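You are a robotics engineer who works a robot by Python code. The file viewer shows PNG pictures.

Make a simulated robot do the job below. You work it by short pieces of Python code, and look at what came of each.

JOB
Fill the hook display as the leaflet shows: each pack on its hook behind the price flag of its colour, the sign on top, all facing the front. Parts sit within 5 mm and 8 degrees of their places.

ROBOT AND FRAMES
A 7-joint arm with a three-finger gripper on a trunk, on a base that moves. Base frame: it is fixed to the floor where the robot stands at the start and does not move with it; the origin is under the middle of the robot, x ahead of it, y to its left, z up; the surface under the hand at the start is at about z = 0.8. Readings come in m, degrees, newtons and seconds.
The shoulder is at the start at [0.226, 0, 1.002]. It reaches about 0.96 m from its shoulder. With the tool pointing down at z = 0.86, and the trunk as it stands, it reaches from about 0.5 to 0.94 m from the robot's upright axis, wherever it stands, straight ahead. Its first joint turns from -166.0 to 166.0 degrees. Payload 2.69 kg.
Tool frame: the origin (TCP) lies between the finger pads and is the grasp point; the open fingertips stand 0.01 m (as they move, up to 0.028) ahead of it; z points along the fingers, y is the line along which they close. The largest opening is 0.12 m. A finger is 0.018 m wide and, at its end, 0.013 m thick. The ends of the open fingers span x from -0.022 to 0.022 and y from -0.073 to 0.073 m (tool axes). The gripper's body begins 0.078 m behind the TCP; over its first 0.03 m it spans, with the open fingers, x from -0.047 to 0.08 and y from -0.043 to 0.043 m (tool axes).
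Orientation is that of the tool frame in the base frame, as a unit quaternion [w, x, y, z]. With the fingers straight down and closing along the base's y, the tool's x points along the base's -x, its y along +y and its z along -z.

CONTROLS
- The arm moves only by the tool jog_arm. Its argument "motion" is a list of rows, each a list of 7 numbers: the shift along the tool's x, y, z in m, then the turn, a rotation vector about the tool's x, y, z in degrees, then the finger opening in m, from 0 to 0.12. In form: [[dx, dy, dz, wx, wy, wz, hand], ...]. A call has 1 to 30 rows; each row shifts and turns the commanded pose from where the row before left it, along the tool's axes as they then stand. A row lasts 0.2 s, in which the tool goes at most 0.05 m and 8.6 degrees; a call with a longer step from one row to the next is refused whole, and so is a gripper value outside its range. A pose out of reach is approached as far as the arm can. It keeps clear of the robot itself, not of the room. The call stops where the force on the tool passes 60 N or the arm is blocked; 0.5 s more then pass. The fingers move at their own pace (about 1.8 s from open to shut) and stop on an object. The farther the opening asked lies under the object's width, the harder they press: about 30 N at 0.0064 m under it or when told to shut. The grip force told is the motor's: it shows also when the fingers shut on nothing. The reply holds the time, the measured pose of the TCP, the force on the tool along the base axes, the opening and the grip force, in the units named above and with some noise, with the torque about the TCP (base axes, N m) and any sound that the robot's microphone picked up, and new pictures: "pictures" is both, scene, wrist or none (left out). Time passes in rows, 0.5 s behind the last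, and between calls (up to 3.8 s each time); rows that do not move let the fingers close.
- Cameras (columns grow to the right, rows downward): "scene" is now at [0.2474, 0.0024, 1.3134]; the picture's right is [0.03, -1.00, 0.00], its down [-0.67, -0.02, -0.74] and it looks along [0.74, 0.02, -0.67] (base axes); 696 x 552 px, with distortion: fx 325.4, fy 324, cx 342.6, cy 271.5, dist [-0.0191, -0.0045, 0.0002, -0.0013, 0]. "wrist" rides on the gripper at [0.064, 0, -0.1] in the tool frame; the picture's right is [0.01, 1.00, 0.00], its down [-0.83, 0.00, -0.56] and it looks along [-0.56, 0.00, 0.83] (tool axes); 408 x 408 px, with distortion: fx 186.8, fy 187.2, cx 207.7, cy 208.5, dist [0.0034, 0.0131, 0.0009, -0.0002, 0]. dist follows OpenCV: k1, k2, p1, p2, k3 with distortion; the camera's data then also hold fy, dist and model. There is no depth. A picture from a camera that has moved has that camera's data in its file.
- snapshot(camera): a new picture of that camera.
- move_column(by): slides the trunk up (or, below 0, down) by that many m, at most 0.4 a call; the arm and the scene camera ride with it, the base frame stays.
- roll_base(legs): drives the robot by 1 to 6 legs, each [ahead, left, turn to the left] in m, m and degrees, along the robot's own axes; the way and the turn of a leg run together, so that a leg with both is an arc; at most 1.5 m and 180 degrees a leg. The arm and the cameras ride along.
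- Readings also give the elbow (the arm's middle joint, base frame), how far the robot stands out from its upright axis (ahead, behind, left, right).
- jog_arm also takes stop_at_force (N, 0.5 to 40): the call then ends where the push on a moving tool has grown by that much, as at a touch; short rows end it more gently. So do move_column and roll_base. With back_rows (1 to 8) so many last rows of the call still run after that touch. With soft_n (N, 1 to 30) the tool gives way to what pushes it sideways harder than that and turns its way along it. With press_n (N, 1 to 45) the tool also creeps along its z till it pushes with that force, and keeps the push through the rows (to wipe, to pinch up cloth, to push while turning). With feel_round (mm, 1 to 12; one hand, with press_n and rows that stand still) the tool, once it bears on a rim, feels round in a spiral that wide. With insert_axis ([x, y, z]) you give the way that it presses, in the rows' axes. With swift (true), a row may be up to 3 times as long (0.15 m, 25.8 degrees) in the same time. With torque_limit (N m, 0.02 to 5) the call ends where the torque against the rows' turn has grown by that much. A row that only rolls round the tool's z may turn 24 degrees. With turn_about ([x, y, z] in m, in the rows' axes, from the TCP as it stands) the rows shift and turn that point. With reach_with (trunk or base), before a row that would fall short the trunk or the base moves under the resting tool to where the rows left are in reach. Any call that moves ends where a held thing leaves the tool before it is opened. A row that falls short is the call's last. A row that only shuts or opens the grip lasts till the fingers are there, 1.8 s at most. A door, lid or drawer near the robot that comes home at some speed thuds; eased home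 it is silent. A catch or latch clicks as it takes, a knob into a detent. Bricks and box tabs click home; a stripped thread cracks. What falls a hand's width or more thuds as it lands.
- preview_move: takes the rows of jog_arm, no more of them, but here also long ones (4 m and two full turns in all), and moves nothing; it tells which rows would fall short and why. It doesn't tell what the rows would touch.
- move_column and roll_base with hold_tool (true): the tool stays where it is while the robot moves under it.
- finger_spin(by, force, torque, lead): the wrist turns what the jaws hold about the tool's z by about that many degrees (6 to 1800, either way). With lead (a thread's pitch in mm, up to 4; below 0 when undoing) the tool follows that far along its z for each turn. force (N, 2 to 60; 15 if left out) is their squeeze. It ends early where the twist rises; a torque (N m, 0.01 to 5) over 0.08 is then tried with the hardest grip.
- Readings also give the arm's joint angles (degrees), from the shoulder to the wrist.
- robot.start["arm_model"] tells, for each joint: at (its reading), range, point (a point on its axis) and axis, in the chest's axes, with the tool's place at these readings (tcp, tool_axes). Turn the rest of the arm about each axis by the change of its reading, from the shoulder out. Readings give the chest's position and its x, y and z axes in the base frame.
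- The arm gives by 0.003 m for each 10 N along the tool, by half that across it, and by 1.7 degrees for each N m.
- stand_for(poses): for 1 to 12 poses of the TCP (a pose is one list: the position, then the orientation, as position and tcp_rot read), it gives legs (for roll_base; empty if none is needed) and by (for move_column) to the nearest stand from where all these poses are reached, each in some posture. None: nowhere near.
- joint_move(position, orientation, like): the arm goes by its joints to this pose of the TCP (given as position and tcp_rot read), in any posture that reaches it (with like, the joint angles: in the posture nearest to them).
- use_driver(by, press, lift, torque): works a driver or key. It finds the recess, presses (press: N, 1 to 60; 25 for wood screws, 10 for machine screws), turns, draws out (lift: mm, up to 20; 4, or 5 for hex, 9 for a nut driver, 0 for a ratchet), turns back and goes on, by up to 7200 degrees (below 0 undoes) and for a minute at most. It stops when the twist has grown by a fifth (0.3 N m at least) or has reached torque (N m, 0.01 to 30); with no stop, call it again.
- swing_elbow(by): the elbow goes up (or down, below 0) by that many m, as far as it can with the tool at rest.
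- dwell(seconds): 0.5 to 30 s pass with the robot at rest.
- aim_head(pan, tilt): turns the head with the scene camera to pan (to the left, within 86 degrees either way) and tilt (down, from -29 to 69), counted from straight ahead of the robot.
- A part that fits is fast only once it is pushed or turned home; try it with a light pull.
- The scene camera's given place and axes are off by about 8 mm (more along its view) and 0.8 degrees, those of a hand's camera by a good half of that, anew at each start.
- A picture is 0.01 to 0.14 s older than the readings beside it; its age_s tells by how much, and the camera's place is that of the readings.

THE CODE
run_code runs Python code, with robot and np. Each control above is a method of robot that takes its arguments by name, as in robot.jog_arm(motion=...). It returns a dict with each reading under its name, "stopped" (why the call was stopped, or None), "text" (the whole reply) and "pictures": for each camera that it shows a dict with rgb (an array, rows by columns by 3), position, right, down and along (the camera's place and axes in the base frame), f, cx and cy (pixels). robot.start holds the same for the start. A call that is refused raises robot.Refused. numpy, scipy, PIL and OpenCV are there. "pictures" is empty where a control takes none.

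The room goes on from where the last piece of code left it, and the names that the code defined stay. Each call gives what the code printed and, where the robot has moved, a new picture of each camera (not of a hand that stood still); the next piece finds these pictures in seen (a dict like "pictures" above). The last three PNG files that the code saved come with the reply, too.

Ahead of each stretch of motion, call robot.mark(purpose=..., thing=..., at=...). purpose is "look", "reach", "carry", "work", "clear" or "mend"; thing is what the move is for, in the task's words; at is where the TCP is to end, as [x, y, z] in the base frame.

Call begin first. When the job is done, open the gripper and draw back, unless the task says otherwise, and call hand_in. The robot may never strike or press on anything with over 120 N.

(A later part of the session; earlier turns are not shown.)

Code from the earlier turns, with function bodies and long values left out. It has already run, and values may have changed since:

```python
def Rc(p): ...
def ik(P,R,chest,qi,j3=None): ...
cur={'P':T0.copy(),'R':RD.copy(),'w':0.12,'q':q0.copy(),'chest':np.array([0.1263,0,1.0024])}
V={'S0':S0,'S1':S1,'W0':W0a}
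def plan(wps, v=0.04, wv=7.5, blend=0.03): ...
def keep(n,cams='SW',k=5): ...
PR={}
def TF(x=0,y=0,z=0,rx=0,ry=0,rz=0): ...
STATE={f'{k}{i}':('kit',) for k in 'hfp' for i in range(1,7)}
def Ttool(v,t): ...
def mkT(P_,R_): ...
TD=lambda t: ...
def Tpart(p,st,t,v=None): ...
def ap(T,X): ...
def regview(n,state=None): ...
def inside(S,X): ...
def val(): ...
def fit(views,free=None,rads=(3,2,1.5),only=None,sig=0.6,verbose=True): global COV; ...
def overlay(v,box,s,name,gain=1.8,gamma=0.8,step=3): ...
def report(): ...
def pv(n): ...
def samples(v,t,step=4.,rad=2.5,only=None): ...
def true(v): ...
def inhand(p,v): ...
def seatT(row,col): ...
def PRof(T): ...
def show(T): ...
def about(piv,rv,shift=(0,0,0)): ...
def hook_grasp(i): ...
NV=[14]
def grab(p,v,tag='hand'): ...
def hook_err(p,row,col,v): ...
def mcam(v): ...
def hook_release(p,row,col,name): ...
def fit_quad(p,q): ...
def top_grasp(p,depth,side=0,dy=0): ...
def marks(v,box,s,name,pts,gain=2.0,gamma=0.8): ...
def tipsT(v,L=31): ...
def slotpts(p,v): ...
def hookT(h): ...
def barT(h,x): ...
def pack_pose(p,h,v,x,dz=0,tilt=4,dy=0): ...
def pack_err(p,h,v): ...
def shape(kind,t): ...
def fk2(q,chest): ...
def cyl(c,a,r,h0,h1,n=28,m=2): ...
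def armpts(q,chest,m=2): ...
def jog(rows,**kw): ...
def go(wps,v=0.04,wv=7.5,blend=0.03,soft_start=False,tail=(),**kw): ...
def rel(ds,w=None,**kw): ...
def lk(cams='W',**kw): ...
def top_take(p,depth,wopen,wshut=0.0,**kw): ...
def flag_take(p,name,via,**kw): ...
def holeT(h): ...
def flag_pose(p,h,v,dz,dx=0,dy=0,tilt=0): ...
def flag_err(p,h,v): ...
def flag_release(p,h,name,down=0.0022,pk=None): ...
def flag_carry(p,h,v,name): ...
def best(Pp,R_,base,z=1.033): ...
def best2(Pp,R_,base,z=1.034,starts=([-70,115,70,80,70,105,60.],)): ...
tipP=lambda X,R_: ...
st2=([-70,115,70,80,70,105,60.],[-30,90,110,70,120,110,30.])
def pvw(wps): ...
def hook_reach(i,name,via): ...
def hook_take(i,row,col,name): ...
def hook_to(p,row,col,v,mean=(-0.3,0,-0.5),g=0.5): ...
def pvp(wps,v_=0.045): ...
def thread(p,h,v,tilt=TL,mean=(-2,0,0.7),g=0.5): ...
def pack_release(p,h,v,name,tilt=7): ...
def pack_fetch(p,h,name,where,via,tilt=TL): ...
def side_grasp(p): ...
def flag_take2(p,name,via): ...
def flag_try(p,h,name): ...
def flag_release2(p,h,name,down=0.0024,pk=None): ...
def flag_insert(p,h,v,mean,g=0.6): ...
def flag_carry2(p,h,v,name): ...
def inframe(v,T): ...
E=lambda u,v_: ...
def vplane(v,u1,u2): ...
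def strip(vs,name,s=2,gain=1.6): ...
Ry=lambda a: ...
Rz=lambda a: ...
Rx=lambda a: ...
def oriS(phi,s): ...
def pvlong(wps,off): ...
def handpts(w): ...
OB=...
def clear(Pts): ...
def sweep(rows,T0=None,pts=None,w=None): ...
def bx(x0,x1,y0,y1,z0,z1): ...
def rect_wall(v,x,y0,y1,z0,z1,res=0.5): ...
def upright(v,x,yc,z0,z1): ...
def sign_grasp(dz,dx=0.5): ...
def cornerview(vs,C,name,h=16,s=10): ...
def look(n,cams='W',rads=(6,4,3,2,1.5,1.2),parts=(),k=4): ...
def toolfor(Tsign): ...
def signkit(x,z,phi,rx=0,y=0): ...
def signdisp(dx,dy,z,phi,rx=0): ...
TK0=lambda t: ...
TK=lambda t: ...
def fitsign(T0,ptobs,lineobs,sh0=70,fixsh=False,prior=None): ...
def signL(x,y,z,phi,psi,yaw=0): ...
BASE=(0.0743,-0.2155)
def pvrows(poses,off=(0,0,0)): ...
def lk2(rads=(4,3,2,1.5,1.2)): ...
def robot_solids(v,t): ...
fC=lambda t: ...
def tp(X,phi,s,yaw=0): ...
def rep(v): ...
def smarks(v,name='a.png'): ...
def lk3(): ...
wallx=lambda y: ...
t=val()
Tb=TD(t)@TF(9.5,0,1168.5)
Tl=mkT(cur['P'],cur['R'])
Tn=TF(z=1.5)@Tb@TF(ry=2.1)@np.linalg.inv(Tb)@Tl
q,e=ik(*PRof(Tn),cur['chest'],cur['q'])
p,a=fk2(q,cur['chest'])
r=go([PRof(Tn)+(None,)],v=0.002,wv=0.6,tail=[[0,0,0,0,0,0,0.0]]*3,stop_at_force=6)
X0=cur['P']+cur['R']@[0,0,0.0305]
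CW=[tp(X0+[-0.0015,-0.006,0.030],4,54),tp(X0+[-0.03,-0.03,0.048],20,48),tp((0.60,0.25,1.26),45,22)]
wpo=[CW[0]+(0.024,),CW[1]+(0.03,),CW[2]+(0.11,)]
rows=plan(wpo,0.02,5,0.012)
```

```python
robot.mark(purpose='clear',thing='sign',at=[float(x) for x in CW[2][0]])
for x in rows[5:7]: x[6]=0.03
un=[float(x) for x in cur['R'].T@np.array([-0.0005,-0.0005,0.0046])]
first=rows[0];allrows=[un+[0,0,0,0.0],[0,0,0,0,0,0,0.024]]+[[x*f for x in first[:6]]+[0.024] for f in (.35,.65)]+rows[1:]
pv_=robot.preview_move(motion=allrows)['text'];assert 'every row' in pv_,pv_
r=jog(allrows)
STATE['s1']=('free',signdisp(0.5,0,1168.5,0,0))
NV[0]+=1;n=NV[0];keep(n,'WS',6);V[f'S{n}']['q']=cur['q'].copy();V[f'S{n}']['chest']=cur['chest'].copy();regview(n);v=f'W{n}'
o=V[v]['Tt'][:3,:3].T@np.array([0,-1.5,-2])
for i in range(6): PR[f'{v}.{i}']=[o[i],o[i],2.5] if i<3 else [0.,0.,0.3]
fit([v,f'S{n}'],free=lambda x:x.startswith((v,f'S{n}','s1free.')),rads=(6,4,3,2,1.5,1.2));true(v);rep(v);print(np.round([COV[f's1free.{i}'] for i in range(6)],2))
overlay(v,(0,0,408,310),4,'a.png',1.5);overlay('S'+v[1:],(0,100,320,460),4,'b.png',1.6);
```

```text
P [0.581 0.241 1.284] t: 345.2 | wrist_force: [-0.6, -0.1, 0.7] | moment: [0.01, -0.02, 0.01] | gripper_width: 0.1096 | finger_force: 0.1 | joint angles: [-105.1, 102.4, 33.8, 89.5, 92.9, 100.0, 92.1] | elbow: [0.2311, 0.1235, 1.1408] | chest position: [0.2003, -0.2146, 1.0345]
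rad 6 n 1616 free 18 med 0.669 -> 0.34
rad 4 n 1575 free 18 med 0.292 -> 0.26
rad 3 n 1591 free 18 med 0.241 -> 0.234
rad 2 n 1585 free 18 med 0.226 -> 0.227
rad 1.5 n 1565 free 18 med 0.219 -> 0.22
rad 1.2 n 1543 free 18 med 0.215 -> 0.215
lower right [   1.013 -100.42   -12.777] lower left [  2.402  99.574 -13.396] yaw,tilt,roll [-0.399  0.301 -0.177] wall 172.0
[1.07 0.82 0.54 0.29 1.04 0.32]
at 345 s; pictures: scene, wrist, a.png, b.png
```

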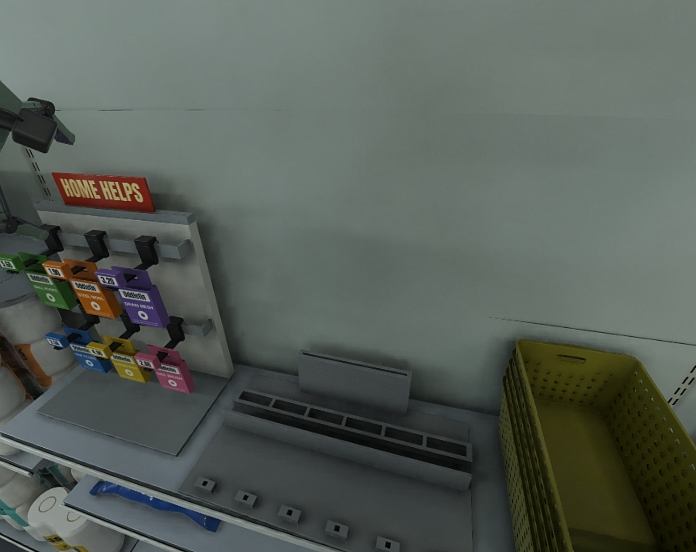

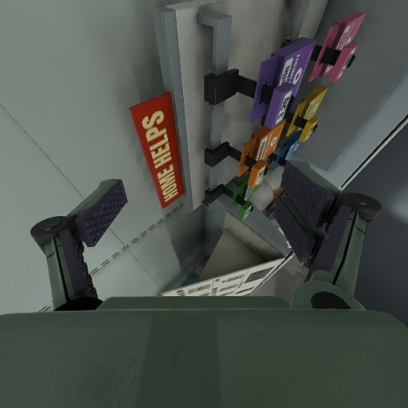

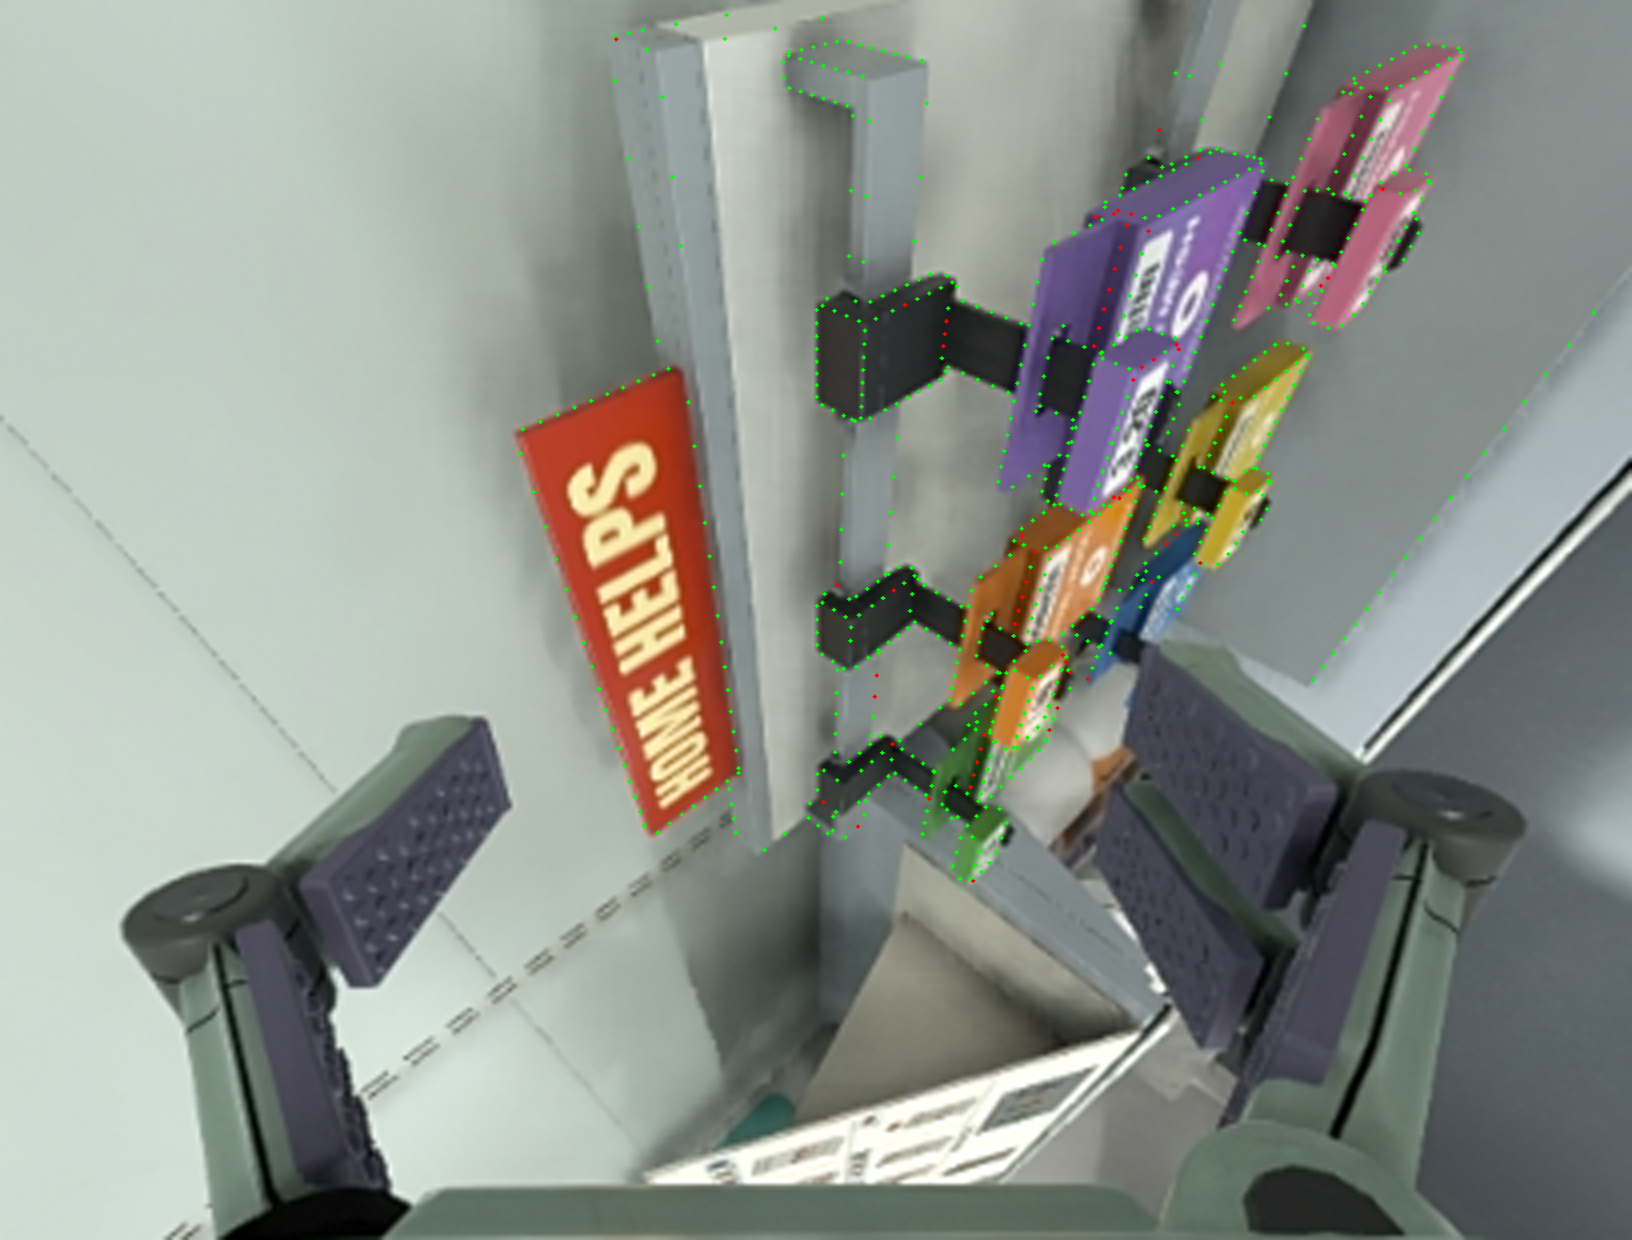

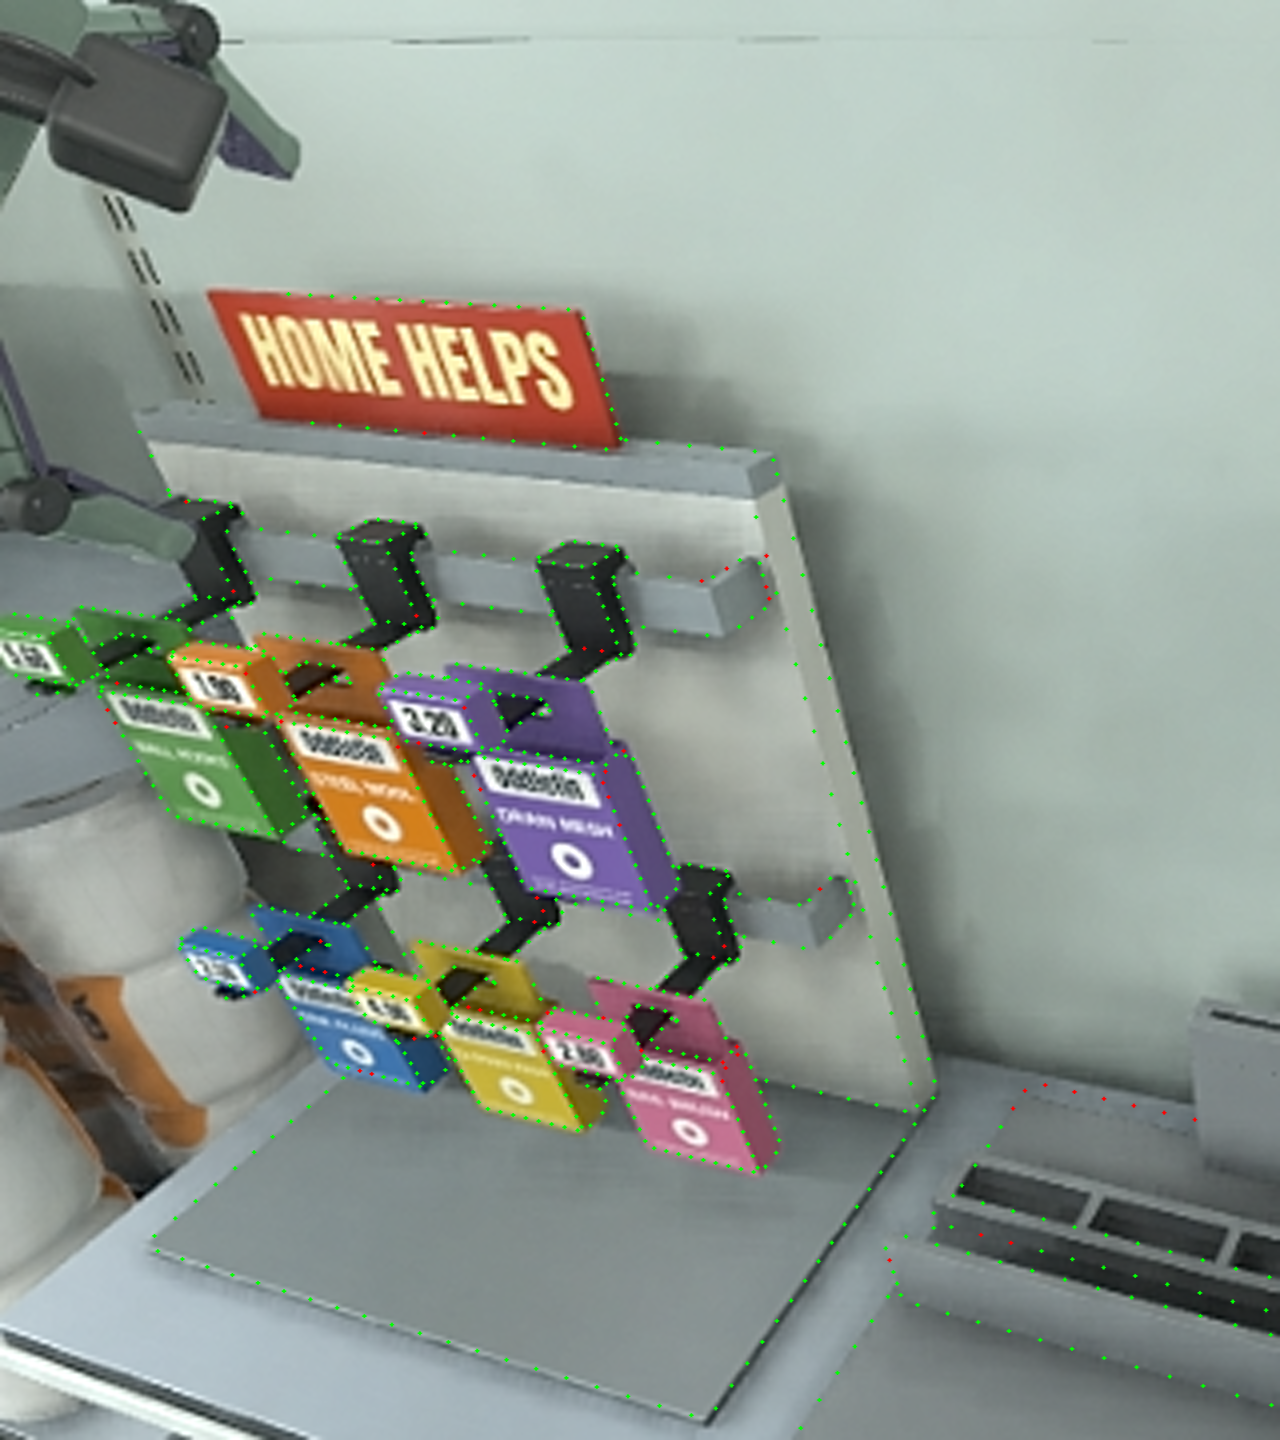

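```python
vs=[v,'S'+v[1:]];hs=[p+st[0] for p,st in STATE.items()]
before={p:Tpart(p,STATE[p],val()) for p in STATE}
for h_ in hs:
    for i in range(6): PR[f'{h_}.{i}'][1]=PR[f'{h_}.{i}'][0];PR[f'{h_}.{i}'][2]=2.0
fit(vs,free=lambda x:x.split('.')[0] in hs+vs or x in('k2x','k2y','k2c'),rads=(2,1.5,1.2),verbose=False);t=val()
hk={h:Tpart(h,STATE[h],t)[:3,3] for h in STATE if h[0]=='h'}
for p in STATE:
    T=Tpart(p,STATE[p],t);h=min(hk,key=lambda h:np.linalg.norm((hk[h]-T[:3,3])[1:]))
    e={'h':lambda:pv(p+STATE[p][0]),'f':lambda:flag_err(p,h,v),'p':lambda:pack_err(p,h,v),'s':lambda:pv('s1free')}[p[0]]()
    print(p,h,'in display',np.round((np.linalg.inv(TD(t))@T)[:3,3],1),'err',np.round(e,1),'moved',np.round(np.linalg.norm(T[:3,3]-before[p][:3,3]),1))
print({c:round(t['k2'+c],1) for c in 'xyc'},{k:round(x) for k,x in clear(ap(Ttool(v,t),handpts(0.11))).items()})
```

```text
h1 h1 in display [ -40.8 -105.3 1149.9] err [-0.6 -0.2 -0.4  0.3 -2.1 -0.4] moved 0.5
h2 h2 in display [ -40.4   -0.3 1149.9] err [-0.2 -0.3 -0.4  0.1 -1.4 -0.1] moved 0.3
h3 h3 in display [ -40.5  105.8 1150.1] err [-0.4  0.8 -0.2 -0.1 -1.4 -0. ] moved 0.3
h4 h4 in display [-40.4 104.2 980. ] err [-0.2 -0.8 -0.1  0.  -1.2  0.2] moved 0.6
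h5 h5 in display [-40.8   0.2 980.2] err [-0.6  0.2  0.2  0.1 -1.6 -0.1] moved 0.4
h6 h6 in display [ -40.6 -105.7  980.1] err [-0.4 -0.6  0.  -0.  -1.5  0.1] moved 0.2
f1 h3 in display [-110.1  105.7 1132.3] err [-0.  -0.1  0.8 -0.  -0.   0.1] moved 0.7
f2 h4 in display [-109.7  103.8  963. ] err [ 0.7  0.2  1.5  1.2 -1.2 -1.5] moved 0.1
f3 h1 in display [-110.2 -105.1 1132.4] err [ 0.1 -0.5  2.  -0.3 -0.6 -0.6] moved 0.7
f4 h6 in display [-109.9 -105.3  961.7] err [ 0.1 -0.2  0.4 -1.4  0.1 -1. ] moved 0.7
f5 h2 in display [-109.9   -0.6 1132.4] err [-0.  -0.5  1.2 -0.1 -0.1 -0.2] moved 0.6
f6 h5 in display [-110.1    0.5  962. ] err [-0.   0.1  0.7 -0.4  0.3 -0.4] moved 1.4
p1 h5 in display [-73.6   1.1 947.7] err [-34.    0.5  -4.4  -1.2   1.2  -0.1] moved 0.2
p2 h2 in display [ -75.4   -0.9 1118.7] err [-36.   -0.9  -3.1  -0.9   1.1   0.2] moved 0.7
p3 h6 in display [ -73.6 -104.   948.2] err [-34.    1.6  -3.8  -0.5   0.9  -0.3] moved 0.7
p4 h1 in display [ -76.6 -104.  1118.8] err [-37.3   0.7  -2.6  -0.5   1.4   1.1] moved 0.6
p5 h4 in display [-73.9 104.2 948.1] err [-34.1   0.2  -4.    0.6  -0.1  -0.6] moved 0.3
p6 h3 in display [ -75.   105.6 1118.3] err [-35.5  -0.3  -3.8  -0.4   1.   -0.2] moved 1.8
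s1 h2 in display [  11.1   -0.3 1237.6] err [ 1.5 -0.3 -0.9 -0.2  0.5 -0.4] moved 0.3
{'x': np.float64(-14.5), 'y': np.float64(-10.9), 'c': np.float64(-1.6)} {'board': 145, 'rails': 138, 'packs': 118, 'flags': 90, 'basket': 562, 'holder': 406, 'kit': 368, 'leaf': 280, 'sign': 108, 'wall': 134}
at 345 s; pictures: none, as the robot has not moved
```

Request:
hand_in()

```text
Handed in.
```

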